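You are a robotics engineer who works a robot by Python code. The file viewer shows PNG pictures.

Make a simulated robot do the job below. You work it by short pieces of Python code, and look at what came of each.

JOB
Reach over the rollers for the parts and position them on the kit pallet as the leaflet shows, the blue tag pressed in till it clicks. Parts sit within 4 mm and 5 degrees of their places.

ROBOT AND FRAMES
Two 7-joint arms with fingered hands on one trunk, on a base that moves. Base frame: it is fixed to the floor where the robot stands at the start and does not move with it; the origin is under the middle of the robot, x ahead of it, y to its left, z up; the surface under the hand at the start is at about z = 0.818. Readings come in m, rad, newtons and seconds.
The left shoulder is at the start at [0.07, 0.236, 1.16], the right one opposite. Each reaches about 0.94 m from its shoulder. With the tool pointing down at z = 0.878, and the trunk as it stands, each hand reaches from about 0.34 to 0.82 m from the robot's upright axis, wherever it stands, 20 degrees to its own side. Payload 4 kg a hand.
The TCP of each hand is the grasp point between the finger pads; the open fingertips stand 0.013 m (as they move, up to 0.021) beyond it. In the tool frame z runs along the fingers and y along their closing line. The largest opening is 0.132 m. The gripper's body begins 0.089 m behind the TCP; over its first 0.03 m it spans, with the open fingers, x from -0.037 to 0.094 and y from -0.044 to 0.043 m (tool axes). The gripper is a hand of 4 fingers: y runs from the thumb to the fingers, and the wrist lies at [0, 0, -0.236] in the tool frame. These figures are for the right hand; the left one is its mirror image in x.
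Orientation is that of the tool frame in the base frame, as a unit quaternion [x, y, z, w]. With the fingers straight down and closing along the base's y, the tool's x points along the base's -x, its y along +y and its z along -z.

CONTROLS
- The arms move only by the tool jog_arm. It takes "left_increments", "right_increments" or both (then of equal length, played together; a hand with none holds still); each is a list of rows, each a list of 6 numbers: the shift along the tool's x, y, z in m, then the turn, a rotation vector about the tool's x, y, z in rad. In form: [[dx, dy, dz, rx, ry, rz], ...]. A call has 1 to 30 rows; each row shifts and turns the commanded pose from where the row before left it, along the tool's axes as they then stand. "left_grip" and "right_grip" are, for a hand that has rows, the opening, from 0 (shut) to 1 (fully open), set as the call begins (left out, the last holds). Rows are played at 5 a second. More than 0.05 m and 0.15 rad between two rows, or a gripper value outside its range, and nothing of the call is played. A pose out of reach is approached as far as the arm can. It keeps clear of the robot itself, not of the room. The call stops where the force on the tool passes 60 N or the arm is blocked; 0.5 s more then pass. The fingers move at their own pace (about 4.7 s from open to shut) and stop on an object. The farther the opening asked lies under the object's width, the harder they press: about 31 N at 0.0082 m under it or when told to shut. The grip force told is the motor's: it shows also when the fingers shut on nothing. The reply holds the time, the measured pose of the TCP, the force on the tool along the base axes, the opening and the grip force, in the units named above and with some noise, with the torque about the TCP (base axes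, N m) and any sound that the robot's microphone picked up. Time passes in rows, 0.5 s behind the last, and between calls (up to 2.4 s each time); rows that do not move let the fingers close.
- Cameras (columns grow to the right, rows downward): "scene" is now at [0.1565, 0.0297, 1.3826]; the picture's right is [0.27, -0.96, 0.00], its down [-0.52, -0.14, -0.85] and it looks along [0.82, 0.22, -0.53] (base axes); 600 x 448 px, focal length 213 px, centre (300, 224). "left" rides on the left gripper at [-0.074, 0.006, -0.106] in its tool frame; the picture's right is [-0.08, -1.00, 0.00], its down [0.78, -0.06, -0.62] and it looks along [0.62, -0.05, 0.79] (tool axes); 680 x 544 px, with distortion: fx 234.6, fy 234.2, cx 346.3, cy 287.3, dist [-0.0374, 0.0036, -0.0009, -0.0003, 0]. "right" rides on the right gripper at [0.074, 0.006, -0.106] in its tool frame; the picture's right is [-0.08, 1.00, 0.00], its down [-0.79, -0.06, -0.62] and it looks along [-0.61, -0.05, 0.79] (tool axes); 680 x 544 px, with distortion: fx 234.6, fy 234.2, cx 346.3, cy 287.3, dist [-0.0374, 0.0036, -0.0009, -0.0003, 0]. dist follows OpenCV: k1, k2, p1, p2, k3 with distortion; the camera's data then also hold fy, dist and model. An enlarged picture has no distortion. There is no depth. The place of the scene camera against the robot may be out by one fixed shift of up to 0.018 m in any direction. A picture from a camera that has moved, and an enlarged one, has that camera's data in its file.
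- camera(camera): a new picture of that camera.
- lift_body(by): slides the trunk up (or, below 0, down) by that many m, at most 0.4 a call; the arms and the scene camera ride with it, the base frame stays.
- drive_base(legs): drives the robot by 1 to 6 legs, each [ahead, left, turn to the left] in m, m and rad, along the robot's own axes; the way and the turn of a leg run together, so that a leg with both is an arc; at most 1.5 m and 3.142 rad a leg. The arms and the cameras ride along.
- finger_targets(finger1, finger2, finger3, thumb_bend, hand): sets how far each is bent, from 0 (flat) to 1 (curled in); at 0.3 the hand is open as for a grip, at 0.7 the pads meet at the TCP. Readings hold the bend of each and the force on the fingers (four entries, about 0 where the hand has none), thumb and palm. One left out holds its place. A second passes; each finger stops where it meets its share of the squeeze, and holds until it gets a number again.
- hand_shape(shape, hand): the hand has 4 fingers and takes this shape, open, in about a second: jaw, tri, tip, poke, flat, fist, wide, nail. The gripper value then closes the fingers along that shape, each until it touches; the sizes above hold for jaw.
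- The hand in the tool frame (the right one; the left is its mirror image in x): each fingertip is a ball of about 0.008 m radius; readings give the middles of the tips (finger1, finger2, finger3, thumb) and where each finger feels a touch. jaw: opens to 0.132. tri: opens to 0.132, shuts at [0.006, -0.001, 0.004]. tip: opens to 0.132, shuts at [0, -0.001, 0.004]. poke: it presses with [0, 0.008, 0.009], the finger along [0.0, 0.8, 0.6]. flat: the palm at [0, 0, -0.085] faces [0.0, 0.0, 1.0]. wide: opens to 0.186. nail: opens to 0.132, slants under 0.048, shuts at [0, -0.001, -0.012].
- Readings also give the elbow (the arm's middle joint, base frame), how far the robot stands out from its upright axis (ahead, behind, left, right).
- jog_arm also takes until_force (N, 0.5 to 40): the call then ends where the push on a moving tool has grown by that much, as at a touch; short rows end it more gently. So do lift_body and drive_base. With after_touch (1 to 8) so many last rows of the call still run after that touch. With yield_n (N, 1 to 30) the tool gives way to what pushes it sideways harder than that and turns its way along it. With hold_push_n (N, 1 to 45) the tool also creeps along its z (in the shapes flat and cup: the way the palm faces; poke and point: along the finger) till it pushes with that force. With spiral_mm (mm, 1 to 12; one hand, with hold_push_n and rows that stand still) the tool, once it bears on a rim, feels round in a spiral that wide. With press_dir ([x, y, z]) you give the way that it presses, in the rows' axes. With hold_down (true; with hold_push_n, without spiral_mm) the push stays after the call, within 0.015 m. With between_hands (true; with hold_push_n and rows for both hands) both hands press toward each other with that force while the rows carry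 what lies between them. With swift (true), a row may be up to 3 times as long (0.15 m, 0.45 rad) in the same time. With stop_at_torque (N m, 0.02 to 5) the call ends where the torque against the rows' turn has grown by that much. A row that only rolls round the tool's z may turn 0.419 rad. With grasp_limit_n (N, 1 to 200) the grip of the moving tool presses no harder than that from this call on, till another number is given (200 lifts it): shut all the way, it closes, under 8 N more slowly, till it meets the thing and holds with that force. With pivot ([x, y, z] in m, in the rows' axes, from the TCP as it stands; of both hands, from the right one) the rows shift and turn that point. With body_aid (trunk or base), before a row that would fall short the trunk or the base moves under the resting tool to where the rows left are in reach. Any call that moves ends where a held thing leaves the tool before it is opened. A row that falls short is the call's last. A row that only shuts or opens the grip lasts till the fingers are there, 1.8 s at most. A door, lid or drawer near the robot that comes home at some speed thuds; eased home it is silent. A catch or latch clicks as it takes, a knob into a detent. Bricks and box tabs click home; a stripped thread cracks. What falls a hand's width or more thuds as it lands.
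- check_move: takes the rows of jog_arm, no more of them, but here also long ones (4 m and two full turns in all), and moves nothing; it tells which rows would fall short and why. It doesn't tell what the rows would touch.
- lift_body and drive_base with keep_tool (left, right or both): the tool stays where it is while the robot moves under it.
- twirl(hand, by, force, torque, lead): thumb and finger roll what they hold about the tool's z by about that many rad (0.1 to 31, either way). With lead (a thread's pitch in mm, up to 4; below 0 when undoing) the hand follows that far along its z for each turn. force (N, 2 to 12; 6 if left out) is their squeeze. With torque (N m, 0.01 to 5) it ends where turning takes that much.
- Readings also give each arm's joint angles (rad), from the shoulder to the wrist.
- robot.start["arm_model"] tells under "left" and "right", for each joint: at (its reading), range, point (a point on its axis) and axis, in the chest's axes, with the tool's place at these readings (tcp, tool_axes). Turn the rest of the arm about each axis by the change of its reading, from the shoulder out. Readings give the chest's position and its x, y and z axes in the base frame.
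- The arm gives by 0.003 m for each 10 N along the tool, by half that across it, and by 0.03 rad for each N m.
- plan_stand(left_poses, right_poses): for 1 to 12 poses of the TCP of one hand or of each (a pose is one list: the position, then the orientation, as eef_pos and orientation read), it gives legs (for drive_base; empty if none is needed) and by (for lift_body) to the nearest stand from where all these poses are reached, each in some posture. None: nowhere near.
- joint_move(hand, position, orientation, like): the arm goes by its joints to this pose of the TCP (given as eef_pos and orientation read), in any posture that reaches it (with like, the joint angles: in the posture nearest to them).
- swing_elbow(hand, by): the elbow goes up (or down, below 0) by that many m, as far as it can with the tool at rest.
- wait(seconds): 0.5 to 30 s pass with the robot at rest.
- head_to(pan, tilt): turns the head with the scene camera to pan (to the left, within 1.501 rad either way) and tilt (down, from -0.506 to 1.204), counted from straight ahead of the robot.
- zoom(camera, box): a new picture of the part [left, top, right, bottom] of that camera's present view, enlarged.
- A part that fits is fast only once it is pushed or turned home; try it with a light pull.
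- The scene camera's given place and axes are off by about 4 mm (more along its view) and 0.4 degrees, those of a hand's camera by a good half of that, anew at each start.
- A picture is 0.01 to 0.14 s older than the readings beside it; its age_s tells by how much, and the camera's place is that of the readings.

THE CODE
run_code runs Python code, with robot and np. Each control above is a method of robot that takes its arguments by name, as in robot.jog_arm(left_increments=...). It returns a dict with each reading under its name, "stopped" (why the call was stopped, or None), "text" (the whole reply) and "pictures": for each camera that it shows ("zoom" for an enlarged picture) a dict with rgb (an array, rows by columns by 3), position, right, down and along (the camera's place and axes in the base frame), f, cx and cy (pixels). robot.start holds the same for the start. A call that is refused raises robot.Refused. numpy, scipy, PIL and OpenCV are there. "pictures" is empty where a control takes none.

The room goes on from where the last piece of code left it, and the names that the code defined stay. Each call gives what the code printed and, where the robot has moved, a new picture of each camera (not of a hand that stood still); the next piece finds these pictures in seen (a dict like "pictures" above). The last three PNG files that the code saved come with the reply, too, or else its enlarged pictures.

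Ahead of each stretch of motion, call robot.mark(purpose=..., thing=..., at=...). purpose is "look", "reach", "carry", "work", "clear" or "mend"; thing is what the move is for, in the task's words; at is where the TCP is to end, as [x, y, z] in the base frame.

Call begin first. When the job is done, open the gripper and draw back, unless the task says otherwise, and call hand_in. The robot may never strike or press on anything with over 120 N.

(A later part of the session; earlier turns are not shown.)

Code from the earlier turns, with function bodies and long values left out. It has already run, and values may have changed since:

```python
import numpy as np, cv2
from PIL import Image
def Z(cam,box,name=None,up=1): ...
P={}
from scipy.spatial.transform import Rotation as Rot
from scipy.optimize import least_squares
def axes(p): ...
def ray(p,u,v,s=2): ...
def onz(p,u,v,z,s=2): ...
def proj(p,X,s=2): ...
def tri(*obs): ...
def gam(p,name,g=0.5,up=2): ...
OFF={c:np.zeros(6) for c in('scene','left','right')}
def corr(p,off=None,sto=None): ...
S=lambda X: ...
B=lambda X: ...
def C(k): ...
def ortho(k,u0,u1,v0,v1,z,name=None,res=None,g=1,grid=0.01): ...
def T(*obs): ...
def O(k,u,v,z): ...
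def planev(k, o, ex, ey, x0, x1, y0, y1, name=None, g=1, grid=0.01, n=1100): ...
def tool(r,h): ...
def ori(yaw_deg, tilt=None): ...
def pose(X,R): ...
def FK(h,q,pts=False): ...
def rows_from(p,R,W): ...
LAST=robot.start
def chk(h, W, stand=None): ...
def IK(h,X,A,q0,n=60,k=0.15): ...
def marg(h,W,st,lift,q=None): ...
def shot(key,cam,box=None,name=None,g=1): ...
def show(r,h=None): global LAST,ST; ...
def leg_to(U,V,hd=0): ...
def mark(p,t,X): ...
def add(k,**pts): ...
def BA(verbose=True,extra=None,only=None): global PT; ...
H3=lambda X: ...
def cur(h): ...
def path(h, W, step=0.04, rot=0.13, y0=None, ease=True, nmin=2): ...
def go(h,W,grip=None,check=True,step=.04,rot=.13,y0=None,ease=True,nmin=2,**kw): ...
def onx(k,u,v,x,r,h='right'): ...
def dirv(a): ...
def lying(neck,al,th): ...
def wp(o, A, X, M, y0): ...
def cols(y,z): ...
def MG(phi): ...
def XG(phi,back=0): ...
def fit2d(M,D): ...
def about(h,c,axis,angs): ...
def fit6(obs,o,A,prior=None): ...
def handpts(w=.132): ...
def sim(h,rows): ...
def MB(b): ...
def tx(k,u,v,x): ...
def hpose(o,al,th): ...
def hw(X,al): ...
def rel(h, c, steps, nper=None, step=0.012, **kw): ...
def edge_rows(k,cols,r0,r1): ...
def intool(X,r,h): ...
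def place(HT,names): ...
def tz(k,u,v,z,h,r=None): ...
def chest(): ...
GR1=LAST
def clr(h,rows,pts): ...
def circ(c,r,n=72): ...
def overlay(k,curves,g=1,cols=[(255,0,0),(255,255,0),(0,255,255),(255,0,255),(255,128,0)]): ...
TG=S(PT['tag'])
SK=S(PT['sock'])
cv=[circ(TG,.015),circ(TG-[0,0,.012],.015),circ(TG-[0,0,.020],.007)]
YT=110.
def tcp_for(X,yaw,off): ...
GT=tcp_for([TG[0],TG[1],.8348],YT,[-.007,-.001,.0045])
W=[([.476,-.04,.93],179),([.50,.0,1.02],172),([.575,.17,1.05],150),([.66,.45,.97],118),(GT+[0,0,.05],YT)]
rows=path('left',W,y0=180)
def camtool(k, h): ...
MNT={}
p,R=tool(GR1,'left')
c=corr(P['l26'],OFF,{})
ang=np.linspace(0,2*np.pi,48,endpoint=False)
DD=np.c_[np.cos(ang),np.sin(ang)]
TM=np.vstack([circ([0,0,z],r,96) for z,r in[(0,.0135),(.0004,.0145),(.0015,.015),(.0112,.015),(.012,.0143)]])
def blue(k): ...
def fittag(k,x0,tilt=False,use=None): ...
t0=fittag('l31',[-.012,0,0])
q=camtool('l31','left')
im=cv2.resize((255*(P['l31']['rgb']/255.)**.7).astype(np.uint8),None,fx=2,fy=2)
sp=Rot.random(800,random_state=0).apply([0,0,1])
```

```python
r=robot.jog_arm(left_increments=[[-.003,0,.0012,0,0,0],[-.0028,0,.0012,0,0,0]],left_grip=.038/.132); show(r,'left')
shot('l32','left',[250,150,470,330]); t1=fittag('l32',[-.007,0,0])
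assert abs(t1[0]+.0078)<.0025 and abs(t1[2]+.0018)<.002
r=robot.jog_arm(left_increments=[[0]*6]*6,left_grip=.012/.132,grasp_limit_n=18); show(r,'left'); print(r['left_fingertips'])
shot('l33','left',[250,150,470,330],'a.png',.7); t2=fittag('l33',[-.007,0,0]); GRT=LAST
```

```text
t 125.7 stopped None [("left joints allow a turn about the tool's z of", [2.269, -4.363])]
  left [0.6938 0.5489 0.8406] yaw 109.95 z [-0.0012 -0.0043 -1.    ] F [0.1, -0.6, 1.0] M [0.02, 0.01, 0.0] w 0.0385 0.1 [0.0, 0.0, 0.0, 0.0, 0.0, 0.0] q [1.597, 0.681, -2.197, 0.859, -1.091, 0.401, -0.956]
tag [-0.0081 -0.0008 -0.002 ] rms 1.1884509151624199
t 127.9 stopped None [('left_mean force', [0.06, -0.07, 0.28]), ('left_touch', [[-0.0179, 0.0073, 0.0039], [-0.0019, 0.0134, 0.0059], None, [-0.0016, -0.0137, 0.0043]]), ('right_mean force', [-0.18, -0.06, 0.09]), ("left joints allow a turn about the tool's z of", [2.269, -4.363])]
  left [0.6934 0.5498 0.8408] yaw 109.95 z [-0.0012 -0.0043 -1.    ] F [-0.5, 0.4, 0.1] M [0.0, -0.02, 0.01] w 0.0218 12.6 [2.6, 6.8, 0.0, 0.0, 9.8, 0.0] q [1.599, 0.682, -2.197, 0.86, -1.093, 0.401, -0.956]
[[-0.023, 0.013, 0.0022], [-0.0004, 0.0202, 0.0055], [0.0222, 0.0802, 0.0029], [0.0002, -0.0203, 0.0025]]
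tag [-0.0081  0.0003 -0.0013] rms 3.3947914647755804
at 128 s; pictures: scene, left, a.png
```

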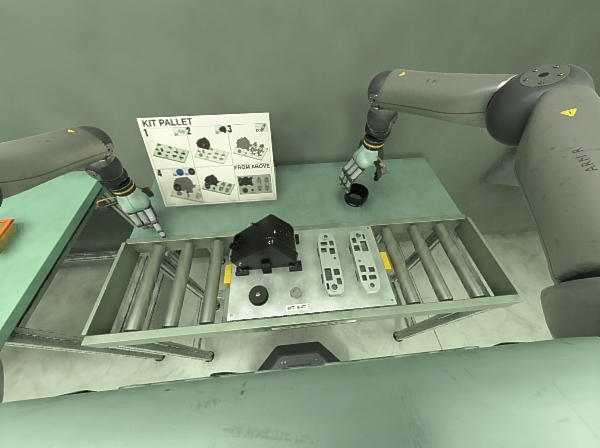

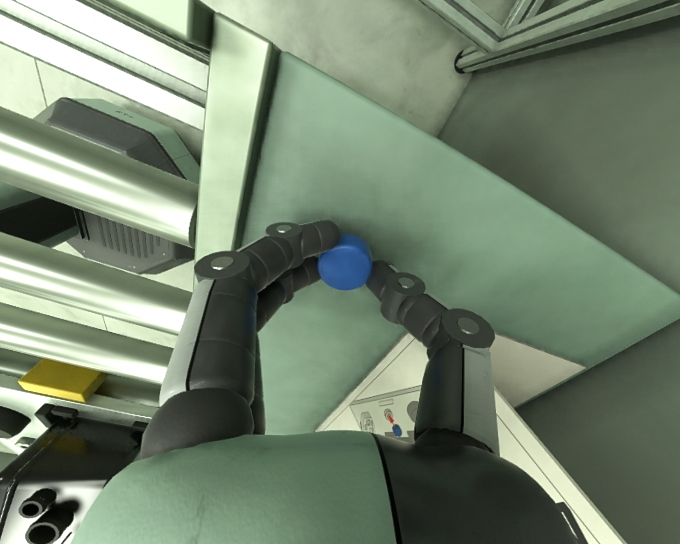

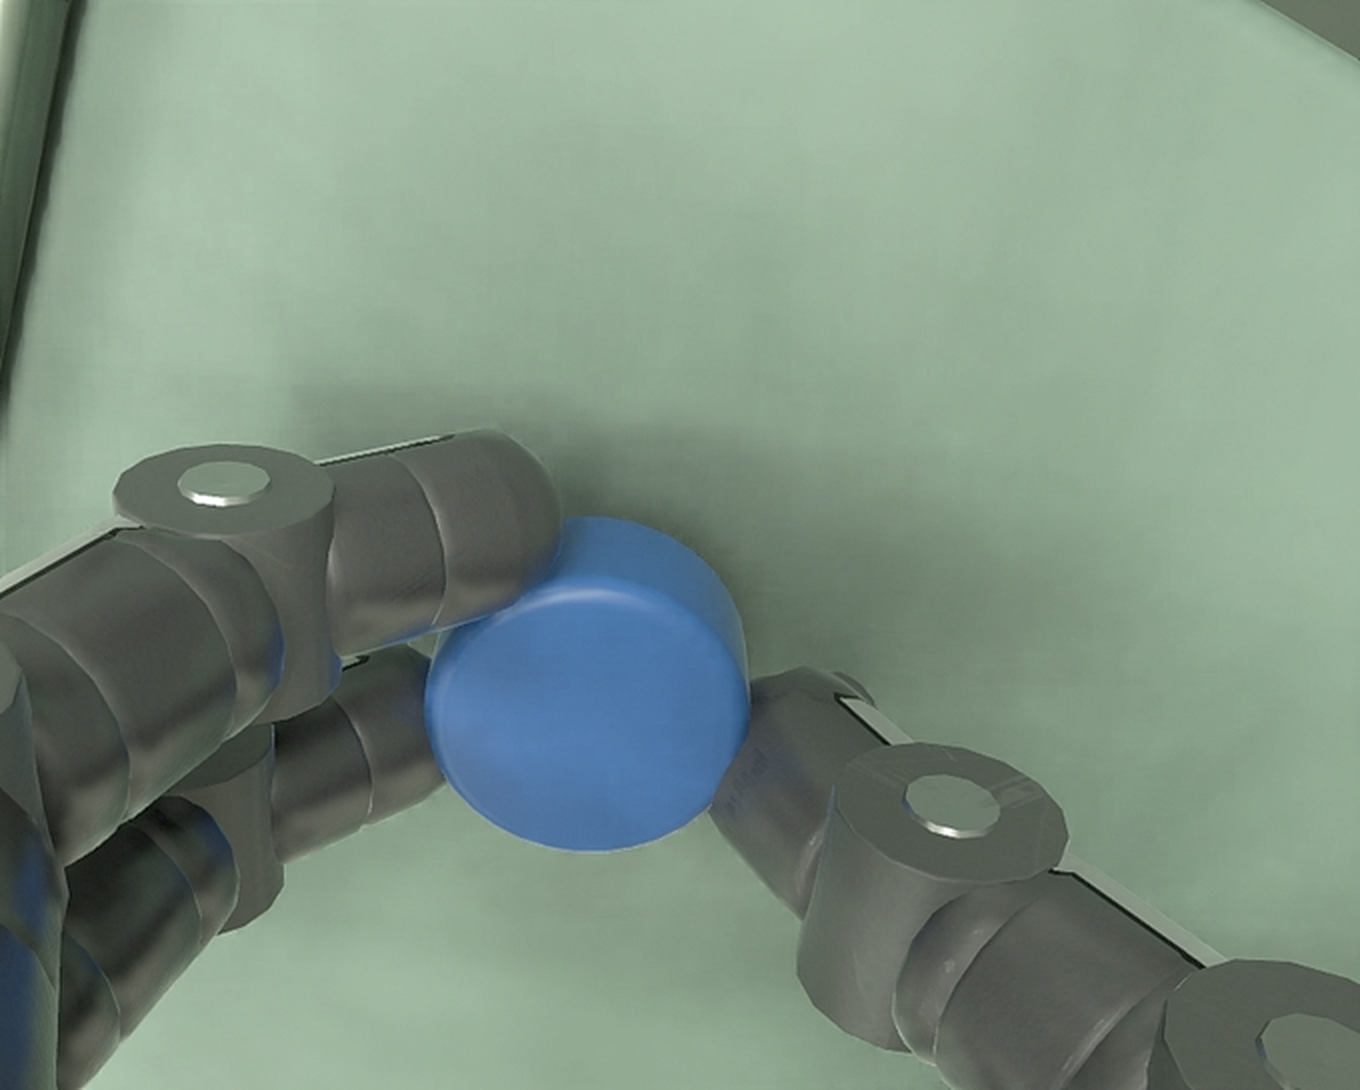

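```python
p,y,R=cur('left'); print(p,y)
mark('carry','blue tag',p+[0,0,.03])
r=rel('left',p,[([0,0,.004],[0,0,0]),([0,0,.012],[0,0,0]),([0,0,.03],[0,0,0])],nper=[1,1,2])
print(r['left_touch'],r['left_fingertips'])
shot('l34','left',[250,150,470,330],'a.png',1)
x34=fittag('l34',np.array([-.0081,0,-.0018]))
shot('s_a','scene',None,'b.png',1)
```

```text
[0.6934 0.5498 0.8408] 109.9458446458583
t 129.2 stopped None [('left_touch', [[-0.0178, 0.0078, 0.0046], [-0.0025, 0.0139, 0.0063], None, [-0.0021, -0.014, 0.0043]]), ("left joints allow a turn about the tool's z of", [2.269, -4.189])]
  left [0.6927 0.5504 0.8701] yaw 109.95 z [ 0.0016 -0.0042 -1.    ] F [-0.5, 0.1, -0.2] M [0.0, 0.04, -0.02] w 0.0218 12.9 [2.5, 6.7, 0.1, 0.1, 9.7, 0.1] q [1.663, 0.709, -2.192, 0.911, -1.145, 0.391, -0.962]
[[-0.0178, 0.0078, 0.0046], [-0.0025, 0.0139, 0.0063], None, [-0.0021, -0.014, 0.0043]] [[-0.023, 0.013, 0.0022], [-0.0004, 0.0202, 0.0055], [0.0229, 0.0784, 0.0037], [0.0002, -0.0203, 0.0025]]
tag [-0.008   0.0003 -0.0012] rms 3.506794726778789
at 129 s; pictures: scene, left, a.png, b.png
```

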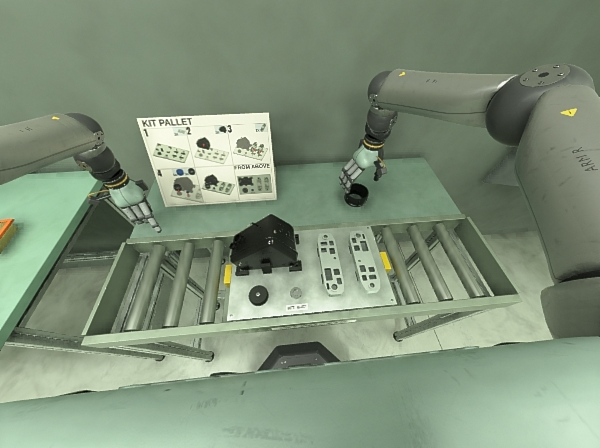

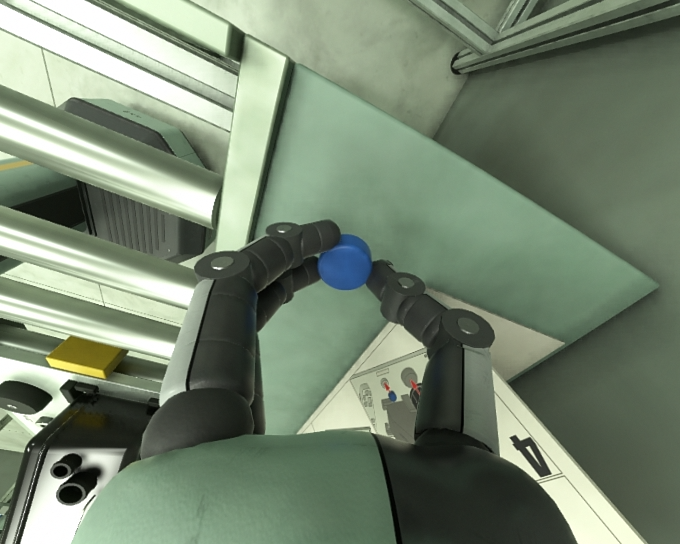

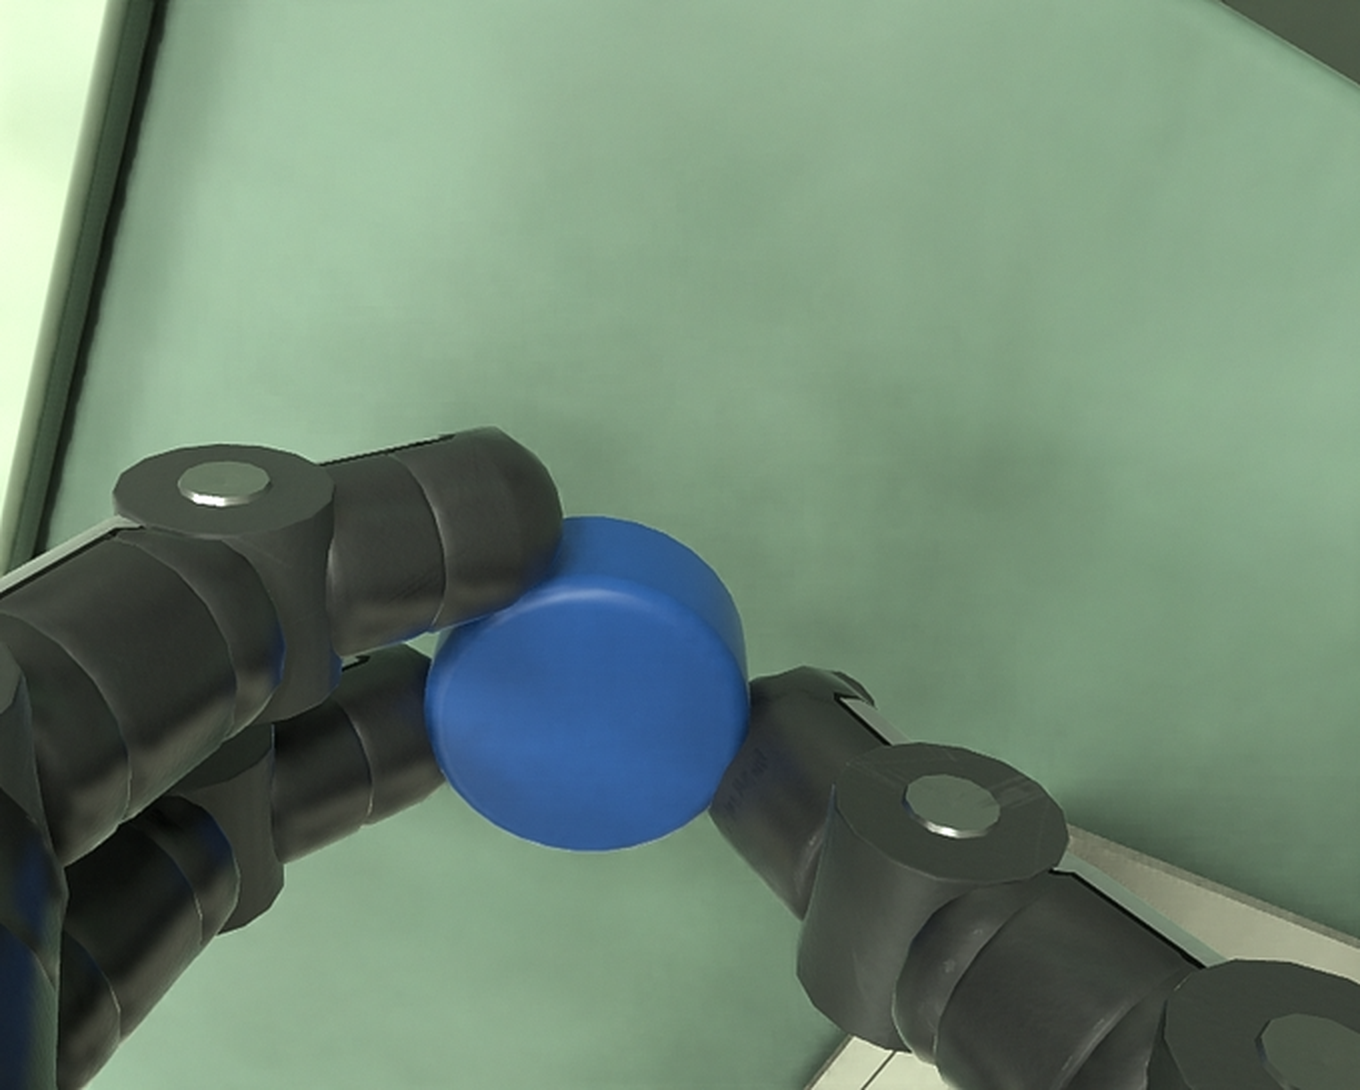

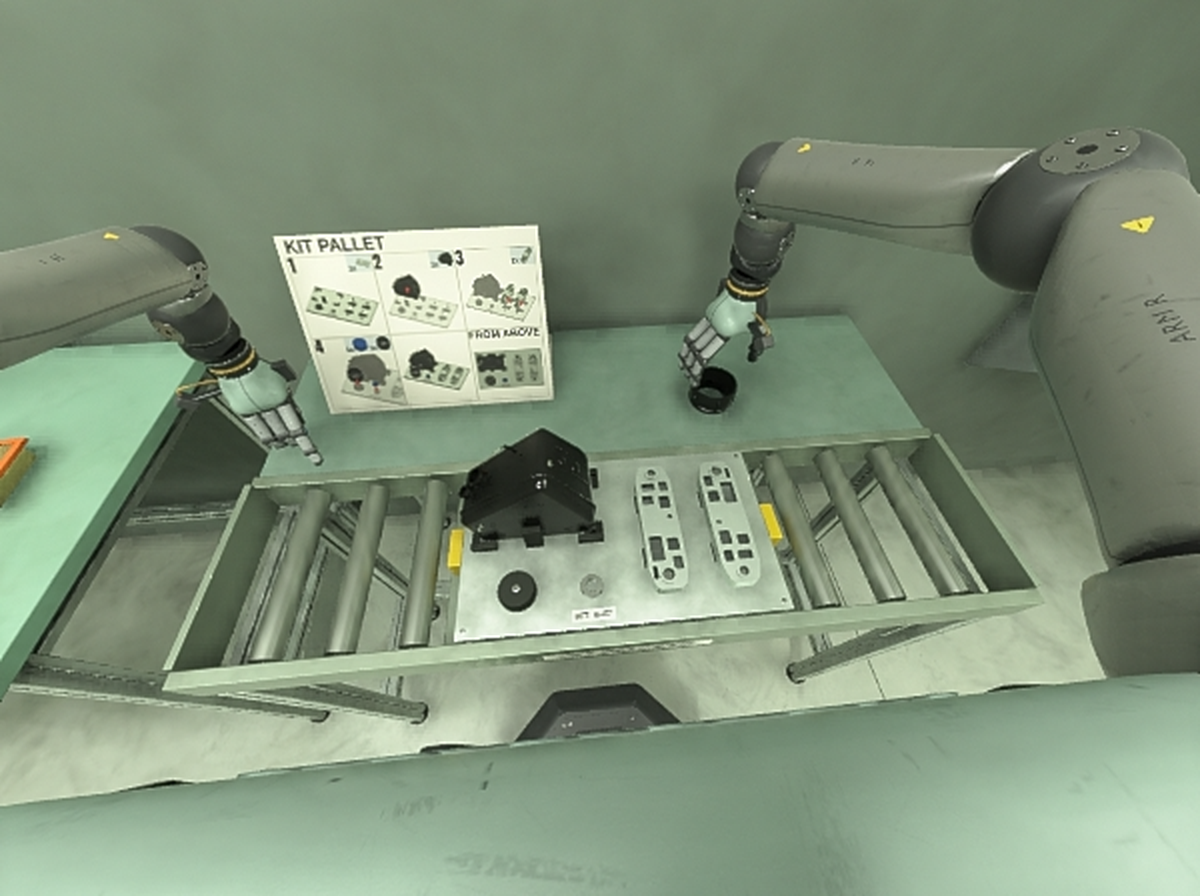

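```python
print(SK)
OFFT=np.array([-.0075,0,-.0015])
Pk=tcp_for(np.r_[SK[:2],.856],110,OFFT); print(Pk)
W=[([.58,.50,.915],110),([.42,.36,.925],110),([.385,.19,.915],110),(Pk+[0,.012,.04],110),(Pk+[0,0,.028],110)]
rows=path('left',W); print(len(rows))
pts=handpts(.03)*[-1,1,1]
print(clr('left',rows,pts)-.012)
print(np.array([S(p) for p,R in sim('left',rows)]))
print(robot.check_move(left_increments=rows)['text'][:400])
shot('s_b','scene',[80,140,180,240],'a.png',1)
```

```text
[0.3906 0.0717 0.8437]
[0.3932 0.0646 0.8545]
18
[0.2128 0.201  0.1829 0.1774 0.1632 0.1414 0.1248 0.0989 0.0714 0.0587 0.0477 0.0419 0.0393 0.0205 0.0181 0.0142 0.0124 0.0124]
[[0.6774 0.5453 0.8779]
 [0.6505 0.5351 0.8914]
 [0.6167 0.5199 0.9059]
 [0.5826 0.5015 0.9147]
 [0.5486 0.4811 0.918 ]
 [0.5154 0.4594 0.9205]
 [0.4835 0.4357 0.9225]
 [0.454  0.4091 0.924 ]
 [0.4292 0.3781 0.9249]
 [0.4133 0.3418 0.9248]
 [0.4017 0.3037 0.9234]
 [0.3928 0.265  0.921 ]
 [0.387  0.2258 0.9181]
 [0.385  0.1863 0.9147]
 [0.3875 0.1468 0.9105]
 [0.3914 0.1077 0.904 ]
 [0.3932 0.0774 0.8948]
 [0.3932 0.0646 0.8825]]
every row is in reach
left fingertips at the last pose, as now bent (base frame): [[0.342, 0.174, 0.879], [0.348, 0.15, 0.877], [0.314, 0.098, 0.878], [0.381, 0.173, 0.879]]
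at 129 s; pictures: scene, a.png
```

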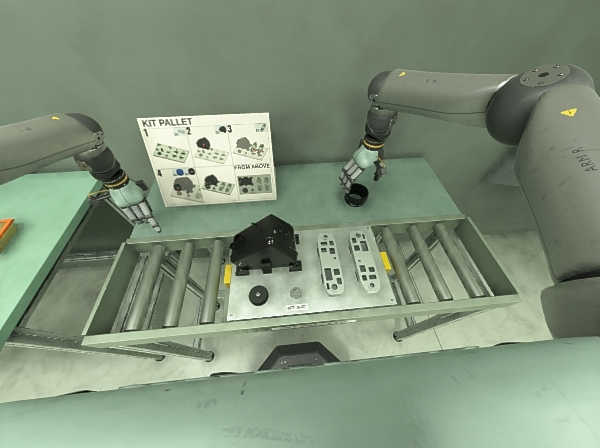

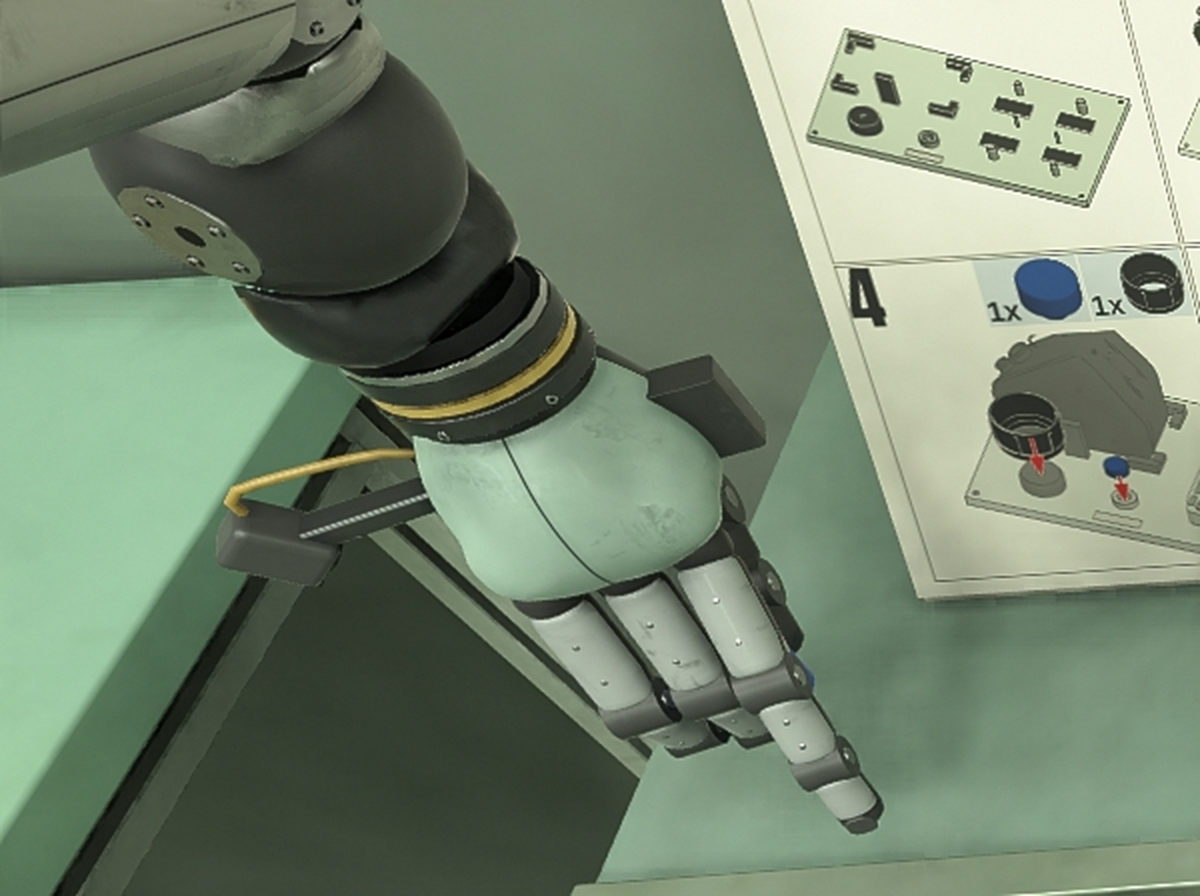

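```python
shot('s_c','scene',[325,115,425,215],'a.png',1)
```

```text
at 129 s; pictures: a.png
```

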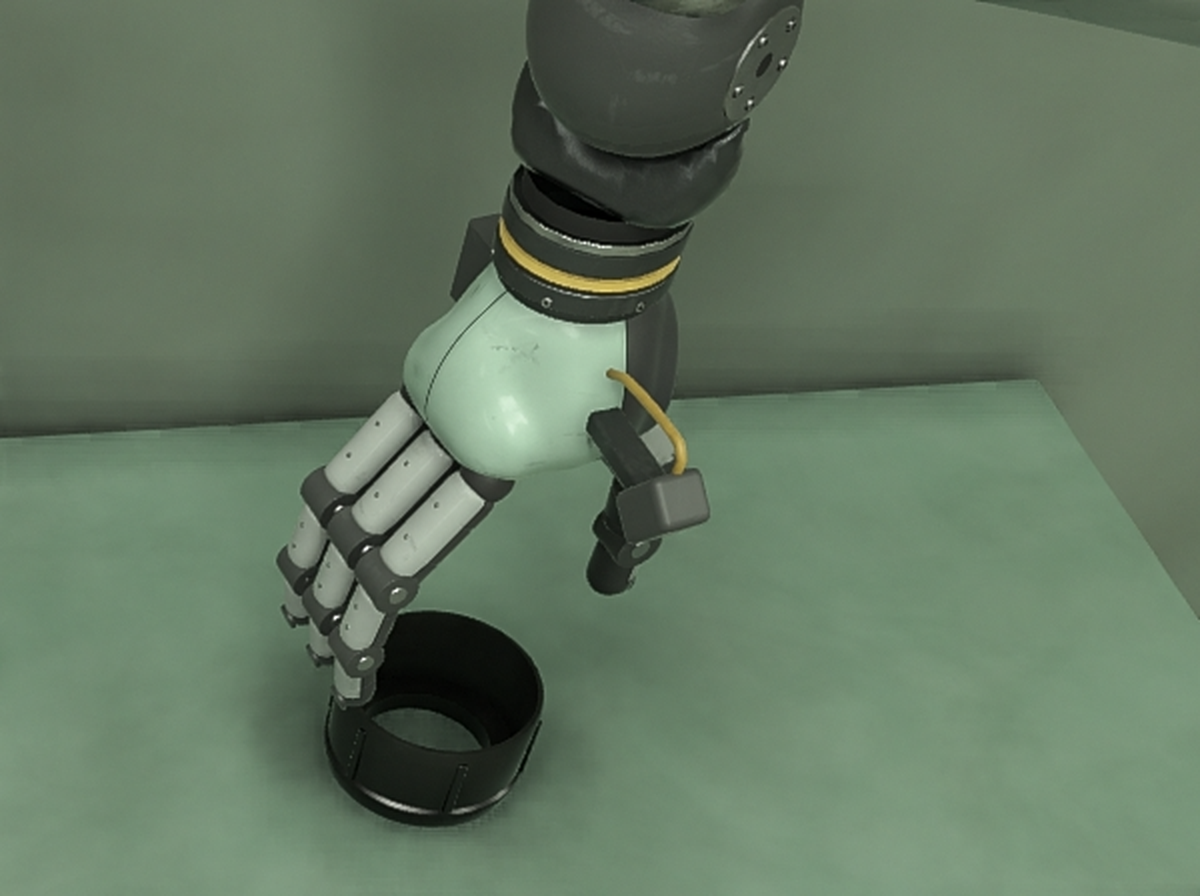

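```python
def onplane(k,u,v,h,ax,val):
    a=intool(O(k,u,v,0.8),LAST,h); b=intool(O(k,u,v,1.1),LAST,h)
    t=(val-a[ax])/(b[ax]-a[ax]); return a+t*(b-a)
for uv in [(710,356),(765,428),(765,445),(647,370),(720,456)]:
    print(uv,[onplane('s_b',*uv,'left',1,y) for y in(-.015,0,.015)])
for uv in [(470,220),(452,293)]:
    print(uv,[onplane('s_c',*uv,'right',0,x) for x in(-.04,-.05,-.06,-.07)])
```

```text
(710, 356) [array([ 0.0512, -0.015 , -0.1277]), array([ 0.0565,  0.    , -0.1383]), array([ 0.0618,  0.015 , -0.1488])]
(765, 428) [array([ 0.0502, -0.015 , -0.0941]), array([ 0.0556,  0.    , -0.1054]), array([ 0.0609,  0.015 , -0.1168])]
(765, 445) [array([ 0.0465, -0.015 , -0.0872]), array([ 0.052 ,  0.    , -0.0988]), array([ 0.0574,  0.015 , -0.1103])]
(647, 370) [array([ 0.0324, -0.015 , -0.1289]), array([ 0.0382,  0.    , -0.1395]), array([ 0.044,  0.015, -0.15 ])]
(720, 456) [array([ 0.0323, -0.015 , -0.088 ]), array([ 0.038 ,  0.    , -0.0995]), array([ 0.0438,  0.015 , -0.111 ])]
(470, 220) [array([-0.04  ,  0.0169, -0.1461]), array([-0.05  ,  0.0096, -0.1383]), array([-0.06  ,  0.0022, -0.1305]), array([-0.07  , -0.0052, -0.1226])]
(452, 293) [array([-0.04  ,  0.0164, -0.1169]), array([-0.05  ,  0.009 , -0.1085]), array([-0.06  ,  0.0016, -0.1001]), array([-0.07  , -0.0057, -0.0917])]
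at 129 s; pictures: none, as the robot has not moved
```

```python
BRK=np.array([[-.05,0,-.105],[-.05,0,-.135]])
pts=np.r_[handpts(.03),BRK]*[-1,1,1]
W=[([.58,.50,.915],110),([.42,.36,.925],110),([.383,.19,.915],110),(Pk+[-.003,.014,.036],110),(Pk+[0,0,.024],110)]
print((clr('left',path('left',W),pts)-.012).min())
mark('carry','blue tag',Pk)
r=go('left',W)
print(r['left_touch'],r['left_fingertips'])
shot('l35','left',[250,190,470,370],'a.png',1)
x35=fittag('l35',np.array([-.0081,0,-.0018]))
shot('s_d','scene',[256,245,346,325],'b.png',1)
```

```text
0.012410840607210576
rows 18
every row is in reach
t 133.8 stopped None [('left_touch', [[-0.0178, 0.008, 0.0032], [-0.002, 0.0138, 0.0066], None, [-0.0024, -0.0132, 0.0042]]), ("left joints allow a turn about the tool's z of", [3.84, -2.269])]
  left [0.3952 0.0623 0.8795] yaw 109.95 z [ 0.0001 -0.0028 -1.    ] F [-0.3, -0.4, 0.4] M [-0.01, 0.01, 0.03] w 0.022 12.4 [3.0, 6.5, 0.0, 0.0, 9.7, 0.0] q [1.689, 0.077, -1.941, 2.108, -1.199, -0.082, 0.768]
[[-0.0178, 0.008, 0.0032], [-0.002, 0.0138, 0.0066], None, [-0.0024, -0.0132, 0.0042]] [[-0.023, 0.013, 0.0022], [-0.0003, 0.0192, 0.0047], [0.0234, 0.0767, 0.0039], [0.0002, -0.0203, 0.0025]]
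tag [-0.0078  0.0001 -0.0008] rms 3.7533873465815883
at 134 s; pictures: scene, left, a.png, b.png
```

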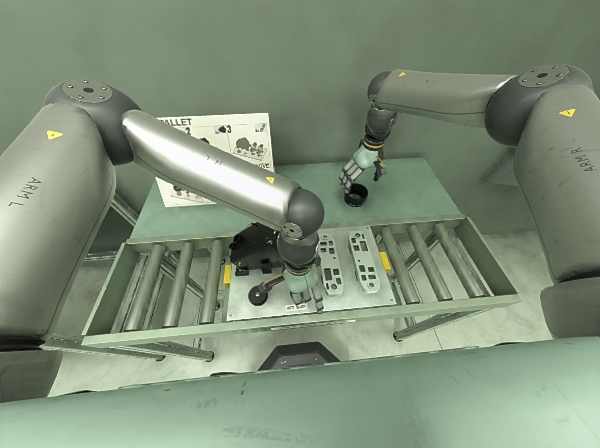

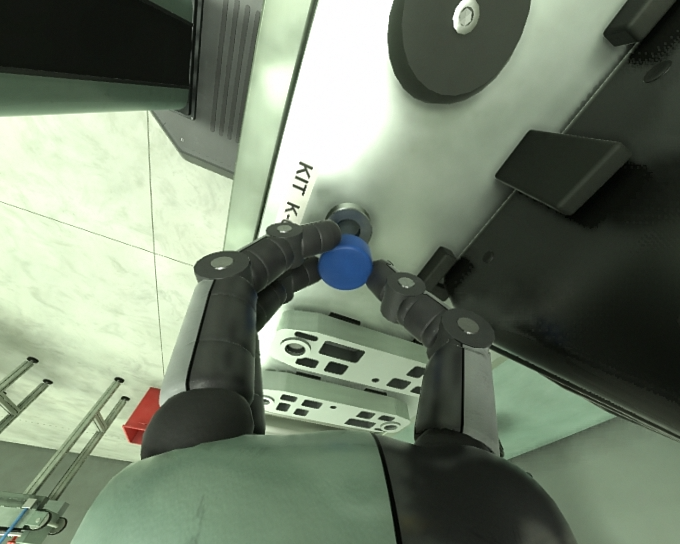

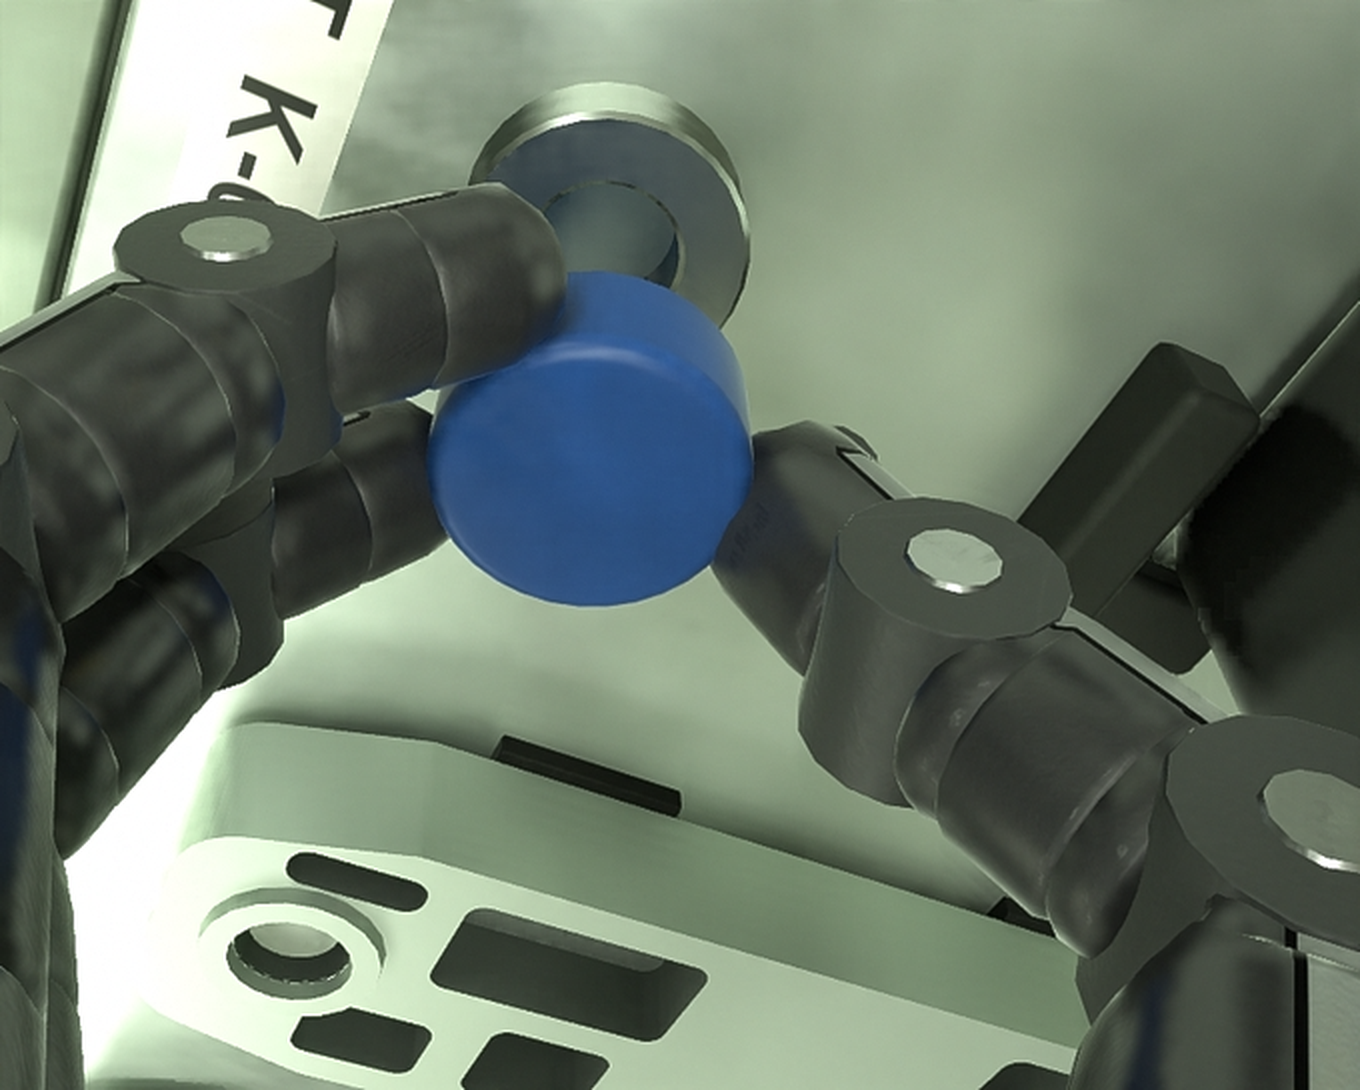

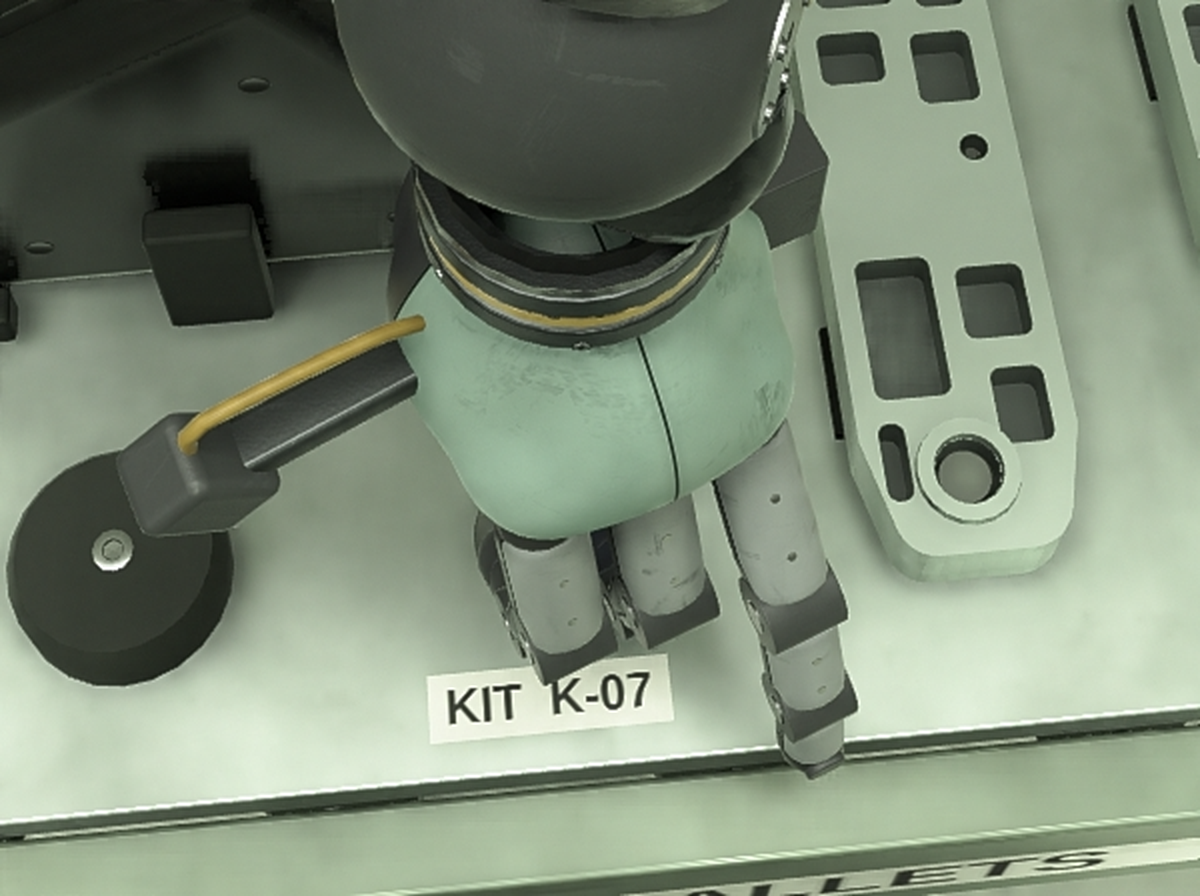

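```python
print(TM.shape, TM.min(0),TM.max(0))
print([k for k in PT])
shot('l36','left',[300,195,410,295],'a.png',1)
shot('l37','left',[180,0,400,260],'b.png',1)
```

```text
(480, 3) [-0.015 -0.015  0.   ] [0.015 0.015 0.012]
['Afar', 'Bfar', 'Amid', 'Bmid', 'Bnear', 'Anear', 'p1', 'p2', 'p3', 'p4', 'p5', 'p6', 'sNR', 'sFR', 'sNL', 'sFL', 'boss', 'sock', 'lab1', 'lab2', 'P1big', 'P1mid', 'tag', 'P2mid', 'P2a', 'P2b', 'P2c', 'P1sm', 'P2sm', 'P2big', 'eye', 'hlab', 'scr1', 'scr2', 'd1', 'd2', 'Hsm', 'Hmid', 'H1big', 'H1mid', 'PBmid']
at 134 s; pictures: a.png, b.png
```

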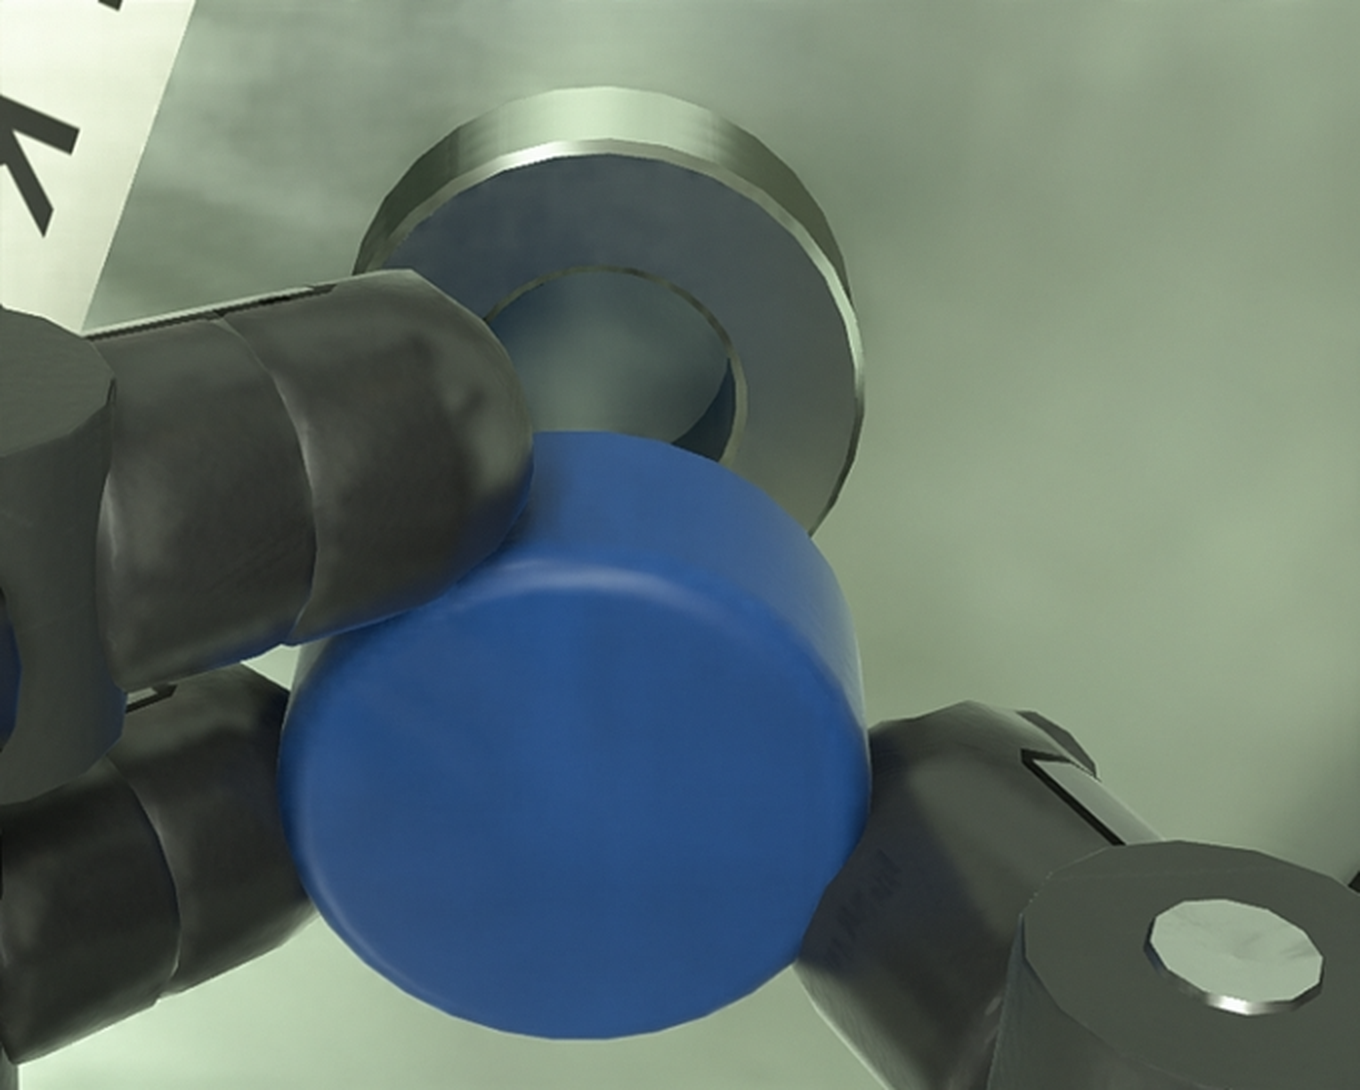

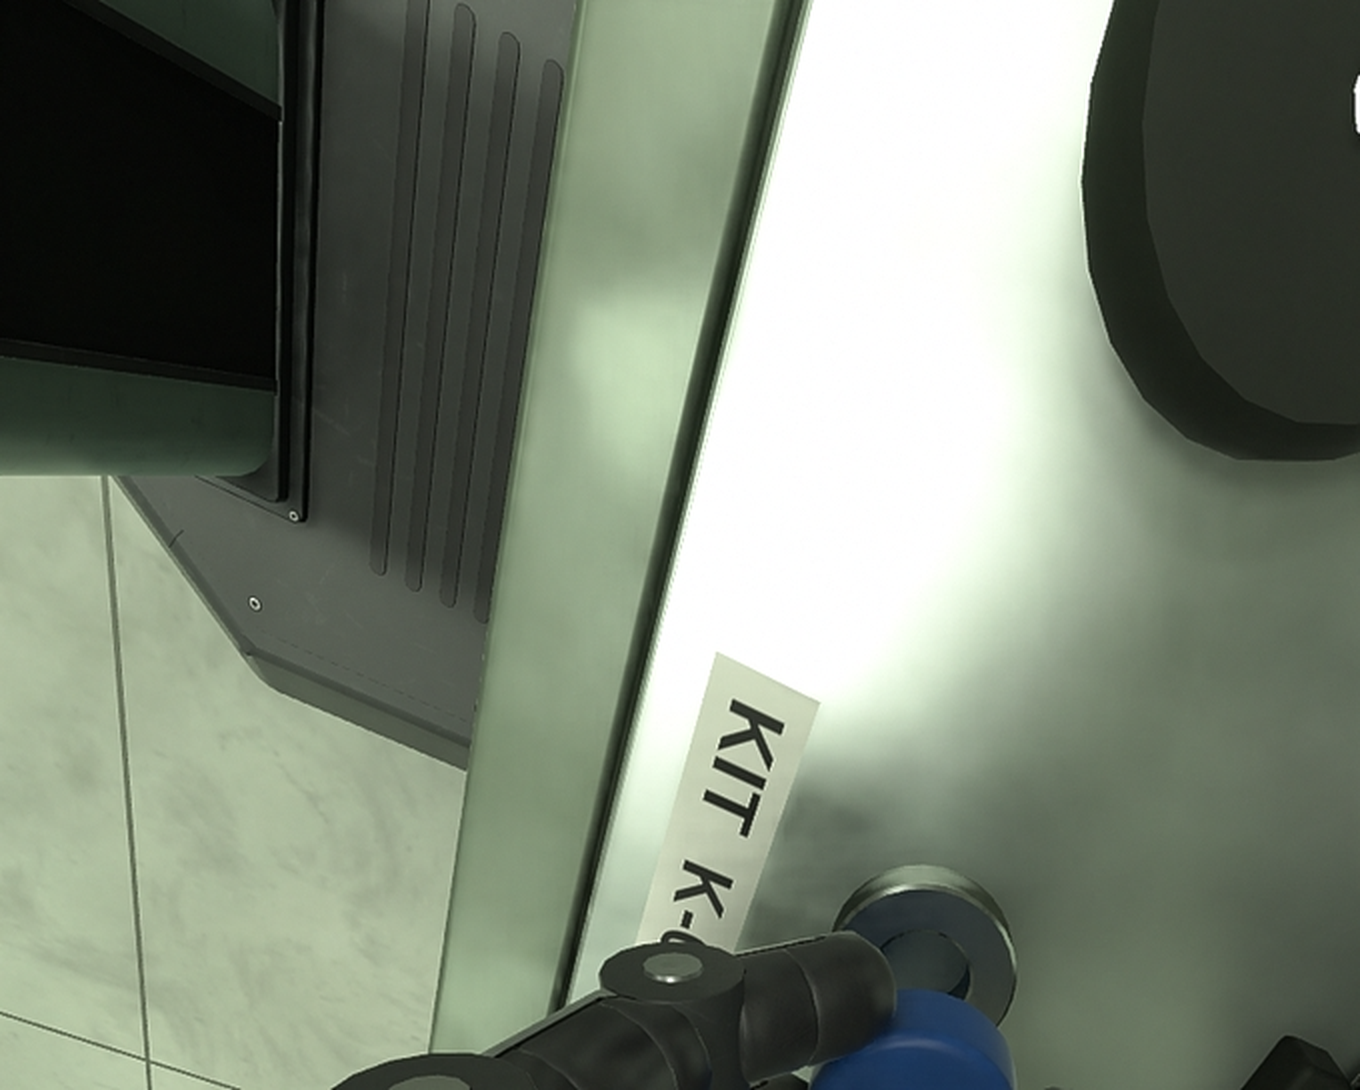

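```python
def tpl(k,h,uv,z):
    o,d=ray(camtool(k,h),*uv); return o+d*(z-o[2])/d[2]
def fitc(Q):
    Q=np.array(Q)[:,:2]; r=least_squares(lambda x:np.linalg.norm(Q-x[:2],axis=1)-x[2],np.r_[Q.mean(0),.01]); return r.x,r.fun.std()
bore=[(485,317),(530,283),(600,264),(665,279),(718,323),(747,392),(737,450)]
outer=[(385,268),(435,213),(500,172),(600,153),(700,176),(770,218),(830,295),(856,385),(845,460),(815,520)]
base=[(360,255),(405,172),(490,110),(595,87),(700,105),(790,170),(835,240)]
for z in(.034,.0358,.0375):
    print(z,fitc([tpl('l36','left',u,z) for u in bore]),fitc([tpl('l36','left',u,z) for u in outer]))
for z in(.042,.044,.046): print(z,fitc([tpl('l36','left',u,z) for u in base]))
ang=np.degrees(np.arctan2(DD[:,1],DD[:,0]))%360
use=~((ang>190)&(ang<268))
xa=fittag('l36',x35,use=use); xb=fittag('l36',x35,tilt=True,use=use)
print('sock by readings',intool(SK,LAST,'left'))
# rail
for z in(.82,.83,.835,.84,.85):
    print(z,O('l37',570,60,z)[0],O('l37',440,980,z)[0],O('l37',778,10,z)[0],O('l37',555,1000,z)[0],'|',O('s_d',600,850,z)[0],O('s_d',1100,803,z)[0],O('s_d',600,788,z)[0],O('s_d',1100,738,z)[0])
```

```text
0.034 (array([-0.0136, -0.0007,  0.0087]), np.float64(5.055240378939836e-05)) (array([-0.0135, -0.0007,  0.015 ]), np.float64(8.921192364980781e-05))
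0.0358 (array([-0.0127, -0.0008,  0.0088]), np.float64(5.1203500719570635e-05)) (array([-0.0126, -0.0008,  0.0152]), np.float64(9.036094140700329e-05))
0.0375 (array([-0.012 , -0.0009,  0.0089]), np.float64(5.1818425598064404e-05)) (array([-0.0119, -0.0008,  0.0154]), np.float64(9.144612484435723e-05))
0.042 (array([-0.0143, -0.0007,  0.0154]), np.float64(4.674748488475311e-05))
0.044 (array([-0.0134, -0.0007,  0.0156]), np.float64(4.7380253333710736e-05))
0.046 (array([-0.0126, -0.0008,  0.0158]), np.float64(4.801302178266858e-05))
tag [-0.0083  0.0002 -0.0014] rms 1.9536588806361619
tag [-0.0087  0.0005 -0.0006  0.0464  0.1122] rms 1.438406690268901
sock by readings [-0.0105  0.0011  0.0357]
0.82 0.31058588212076677 0.3103487042973814 0.3315333901781114 0.3315304742717402 | 0.3194515389171206 0.3186811459788584 0.33362386042334746 0.33370389071181317
0.83 0.3137745293469585 0.3135516484179169 0.33345933794452126 0.33345659780671355 | 0.3175601095797881 0.3168019536789533 0.3315073157973197 0.3315860748726335
0.835 0.31536885296005435 0.3151531204781846 0.33442231182772625 0.3344196595742003 | 0.31661439491112175 0.3158623575290007 0.3304490434843058 0.33052716695304357
0.84 0.31696317657315015 0.31675459253845234 0.33538528571093124 0.335382721341687 | 0.3156686802424555 0.3149227613790482 0.32939077117129195 0.3294682590334537
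0.85 0.3201518237993419 0.3199575366589878 0.33731123347734115 0.33730884487666035 | 0.3137772509051228 0.313043569079143 0.32727422654526417 0.32735044319427403
at 134 s; pictures: none, as the robot has not moved
```

```python
print([k for k in P if k.startswith('l')][-10:])
print(np.unique(np.round(np.c_[np.linalg.norm(TM[:,:2],axis=1),TM[:,2]],5),axis=0))
for k in ['l30','l31','l32']:
    try:
        print(k,P[k]['st']); a=fittag(k,np.array([-.008,0,.0])); fittag(k,a,tilt=True)
    except Exception as e: print(e)
use=~((ang>175)&(ang<272))
for k in ['l33','l34','l35','l36']:
    print(k); a=fittag(k,x35,use=use); fittag(k,a,tilt=True,use=use)
k='l36'; a=fittag(k,x35,use=use); q=camtool(k,'left'); s=(blue(k)@DD.T).max(0)+.4
print(np.c_[ang,(proj(q,a+TM,1)@DD.T).max(0)-s].round(1).T)
```

```text
['l28z', 'l29s', 'l30', 'l31', 'l32', 'l33', 'l34', 'l35', 'l36', 'l37']
[[0.0135 0.    ]
 [0.0143 0.012 ]
 [0.0145 0.0004]
 [0.015  0.0015]
 [0.015  0.0112]]
l30 45
tag [-0.0055 -0.0041  0.0445] rms 0.8843664627296188
tag [-0.0063 -0.004   0.0443  0.0118  0.0929] rms 0.739054795662727
l31 46
tag [-0.0139 -0.0003  0.0006] rms 1.0530802653279632
tag [-0.0146 -0.0003  0.0009  0.009   0.1107] rms 0.7911956286616227
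l32 47
tag [-0.0081 -0.0008 -0.002 ] rms 1.1884509152283191
tag [-0.0087 -0.0007 -0.0013  0.0216  0.1332] rms 0.801396870516519
l33
tag [-0.0086  0.0005 -0.0018] rms 1.0462707425961484
tag [-0.0092  0.0009 -0.0011  0.0617  0.1318] rms 0.6271204337988389
l34
tag [-0.0085  0.0005 -0.0017] rms 0.9895319956570018
tag [-0.0091  0.0009 -0.001   0.0607  0.1255] rms 0.5687338803649384
l35
tag [-0.0085  0.0003 -0.0016] rms 1.0331598068548893
tag [-0.0091  0.0006 -0.001   0.0452  0.1157] rms 0.7608059494463998
l36
tag [-0.0084  0.0003 -0.0015] rms 1.9353373048853717
tag [-0.009   0.0006 -0.0007  0.0534  0.1354] rms 1.280923714245609
tag [-0.0084  0.0003 -0.0015] rms 1.9353373048853717
[[  0.    7.5  15.   22.5  30.   37.5  45.   52.5  60.   67.5  75.   82.5  90.   97.5 105.  112.5 120.  127.5 135.  142.5 150.  157.5 165.  172.5 180.  187.5
  195.  202.5 210.  217.5 225.  232.5 240.  247.5 255.  262.5 270.  277.5 285.  292.5 300.  307.5 315.  322.5 330.  337.5 345.  352.5]
 [  2.7   2.7   2.7   3.8   4.   -0.2  -1.6  -1.5  -1.8  -1.9  -1.7  -1.5  -0.9  -1.1  -0.5  -0.5   0.1   0.6   1.1   0.7  -0.    1.    1.9   1.6   1.9   2.1
    6.9  14.5  19.5  23.5  29.2  21.5  12.3   5.4   0.9  -0.8  -0.8  -1.6  -2.   -2.   -1.5  -1.2  -0.6  -0.4   0.9   2.1   4.7   3.5]]
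at 134 s; pictures: none, as the robot has not moved
```

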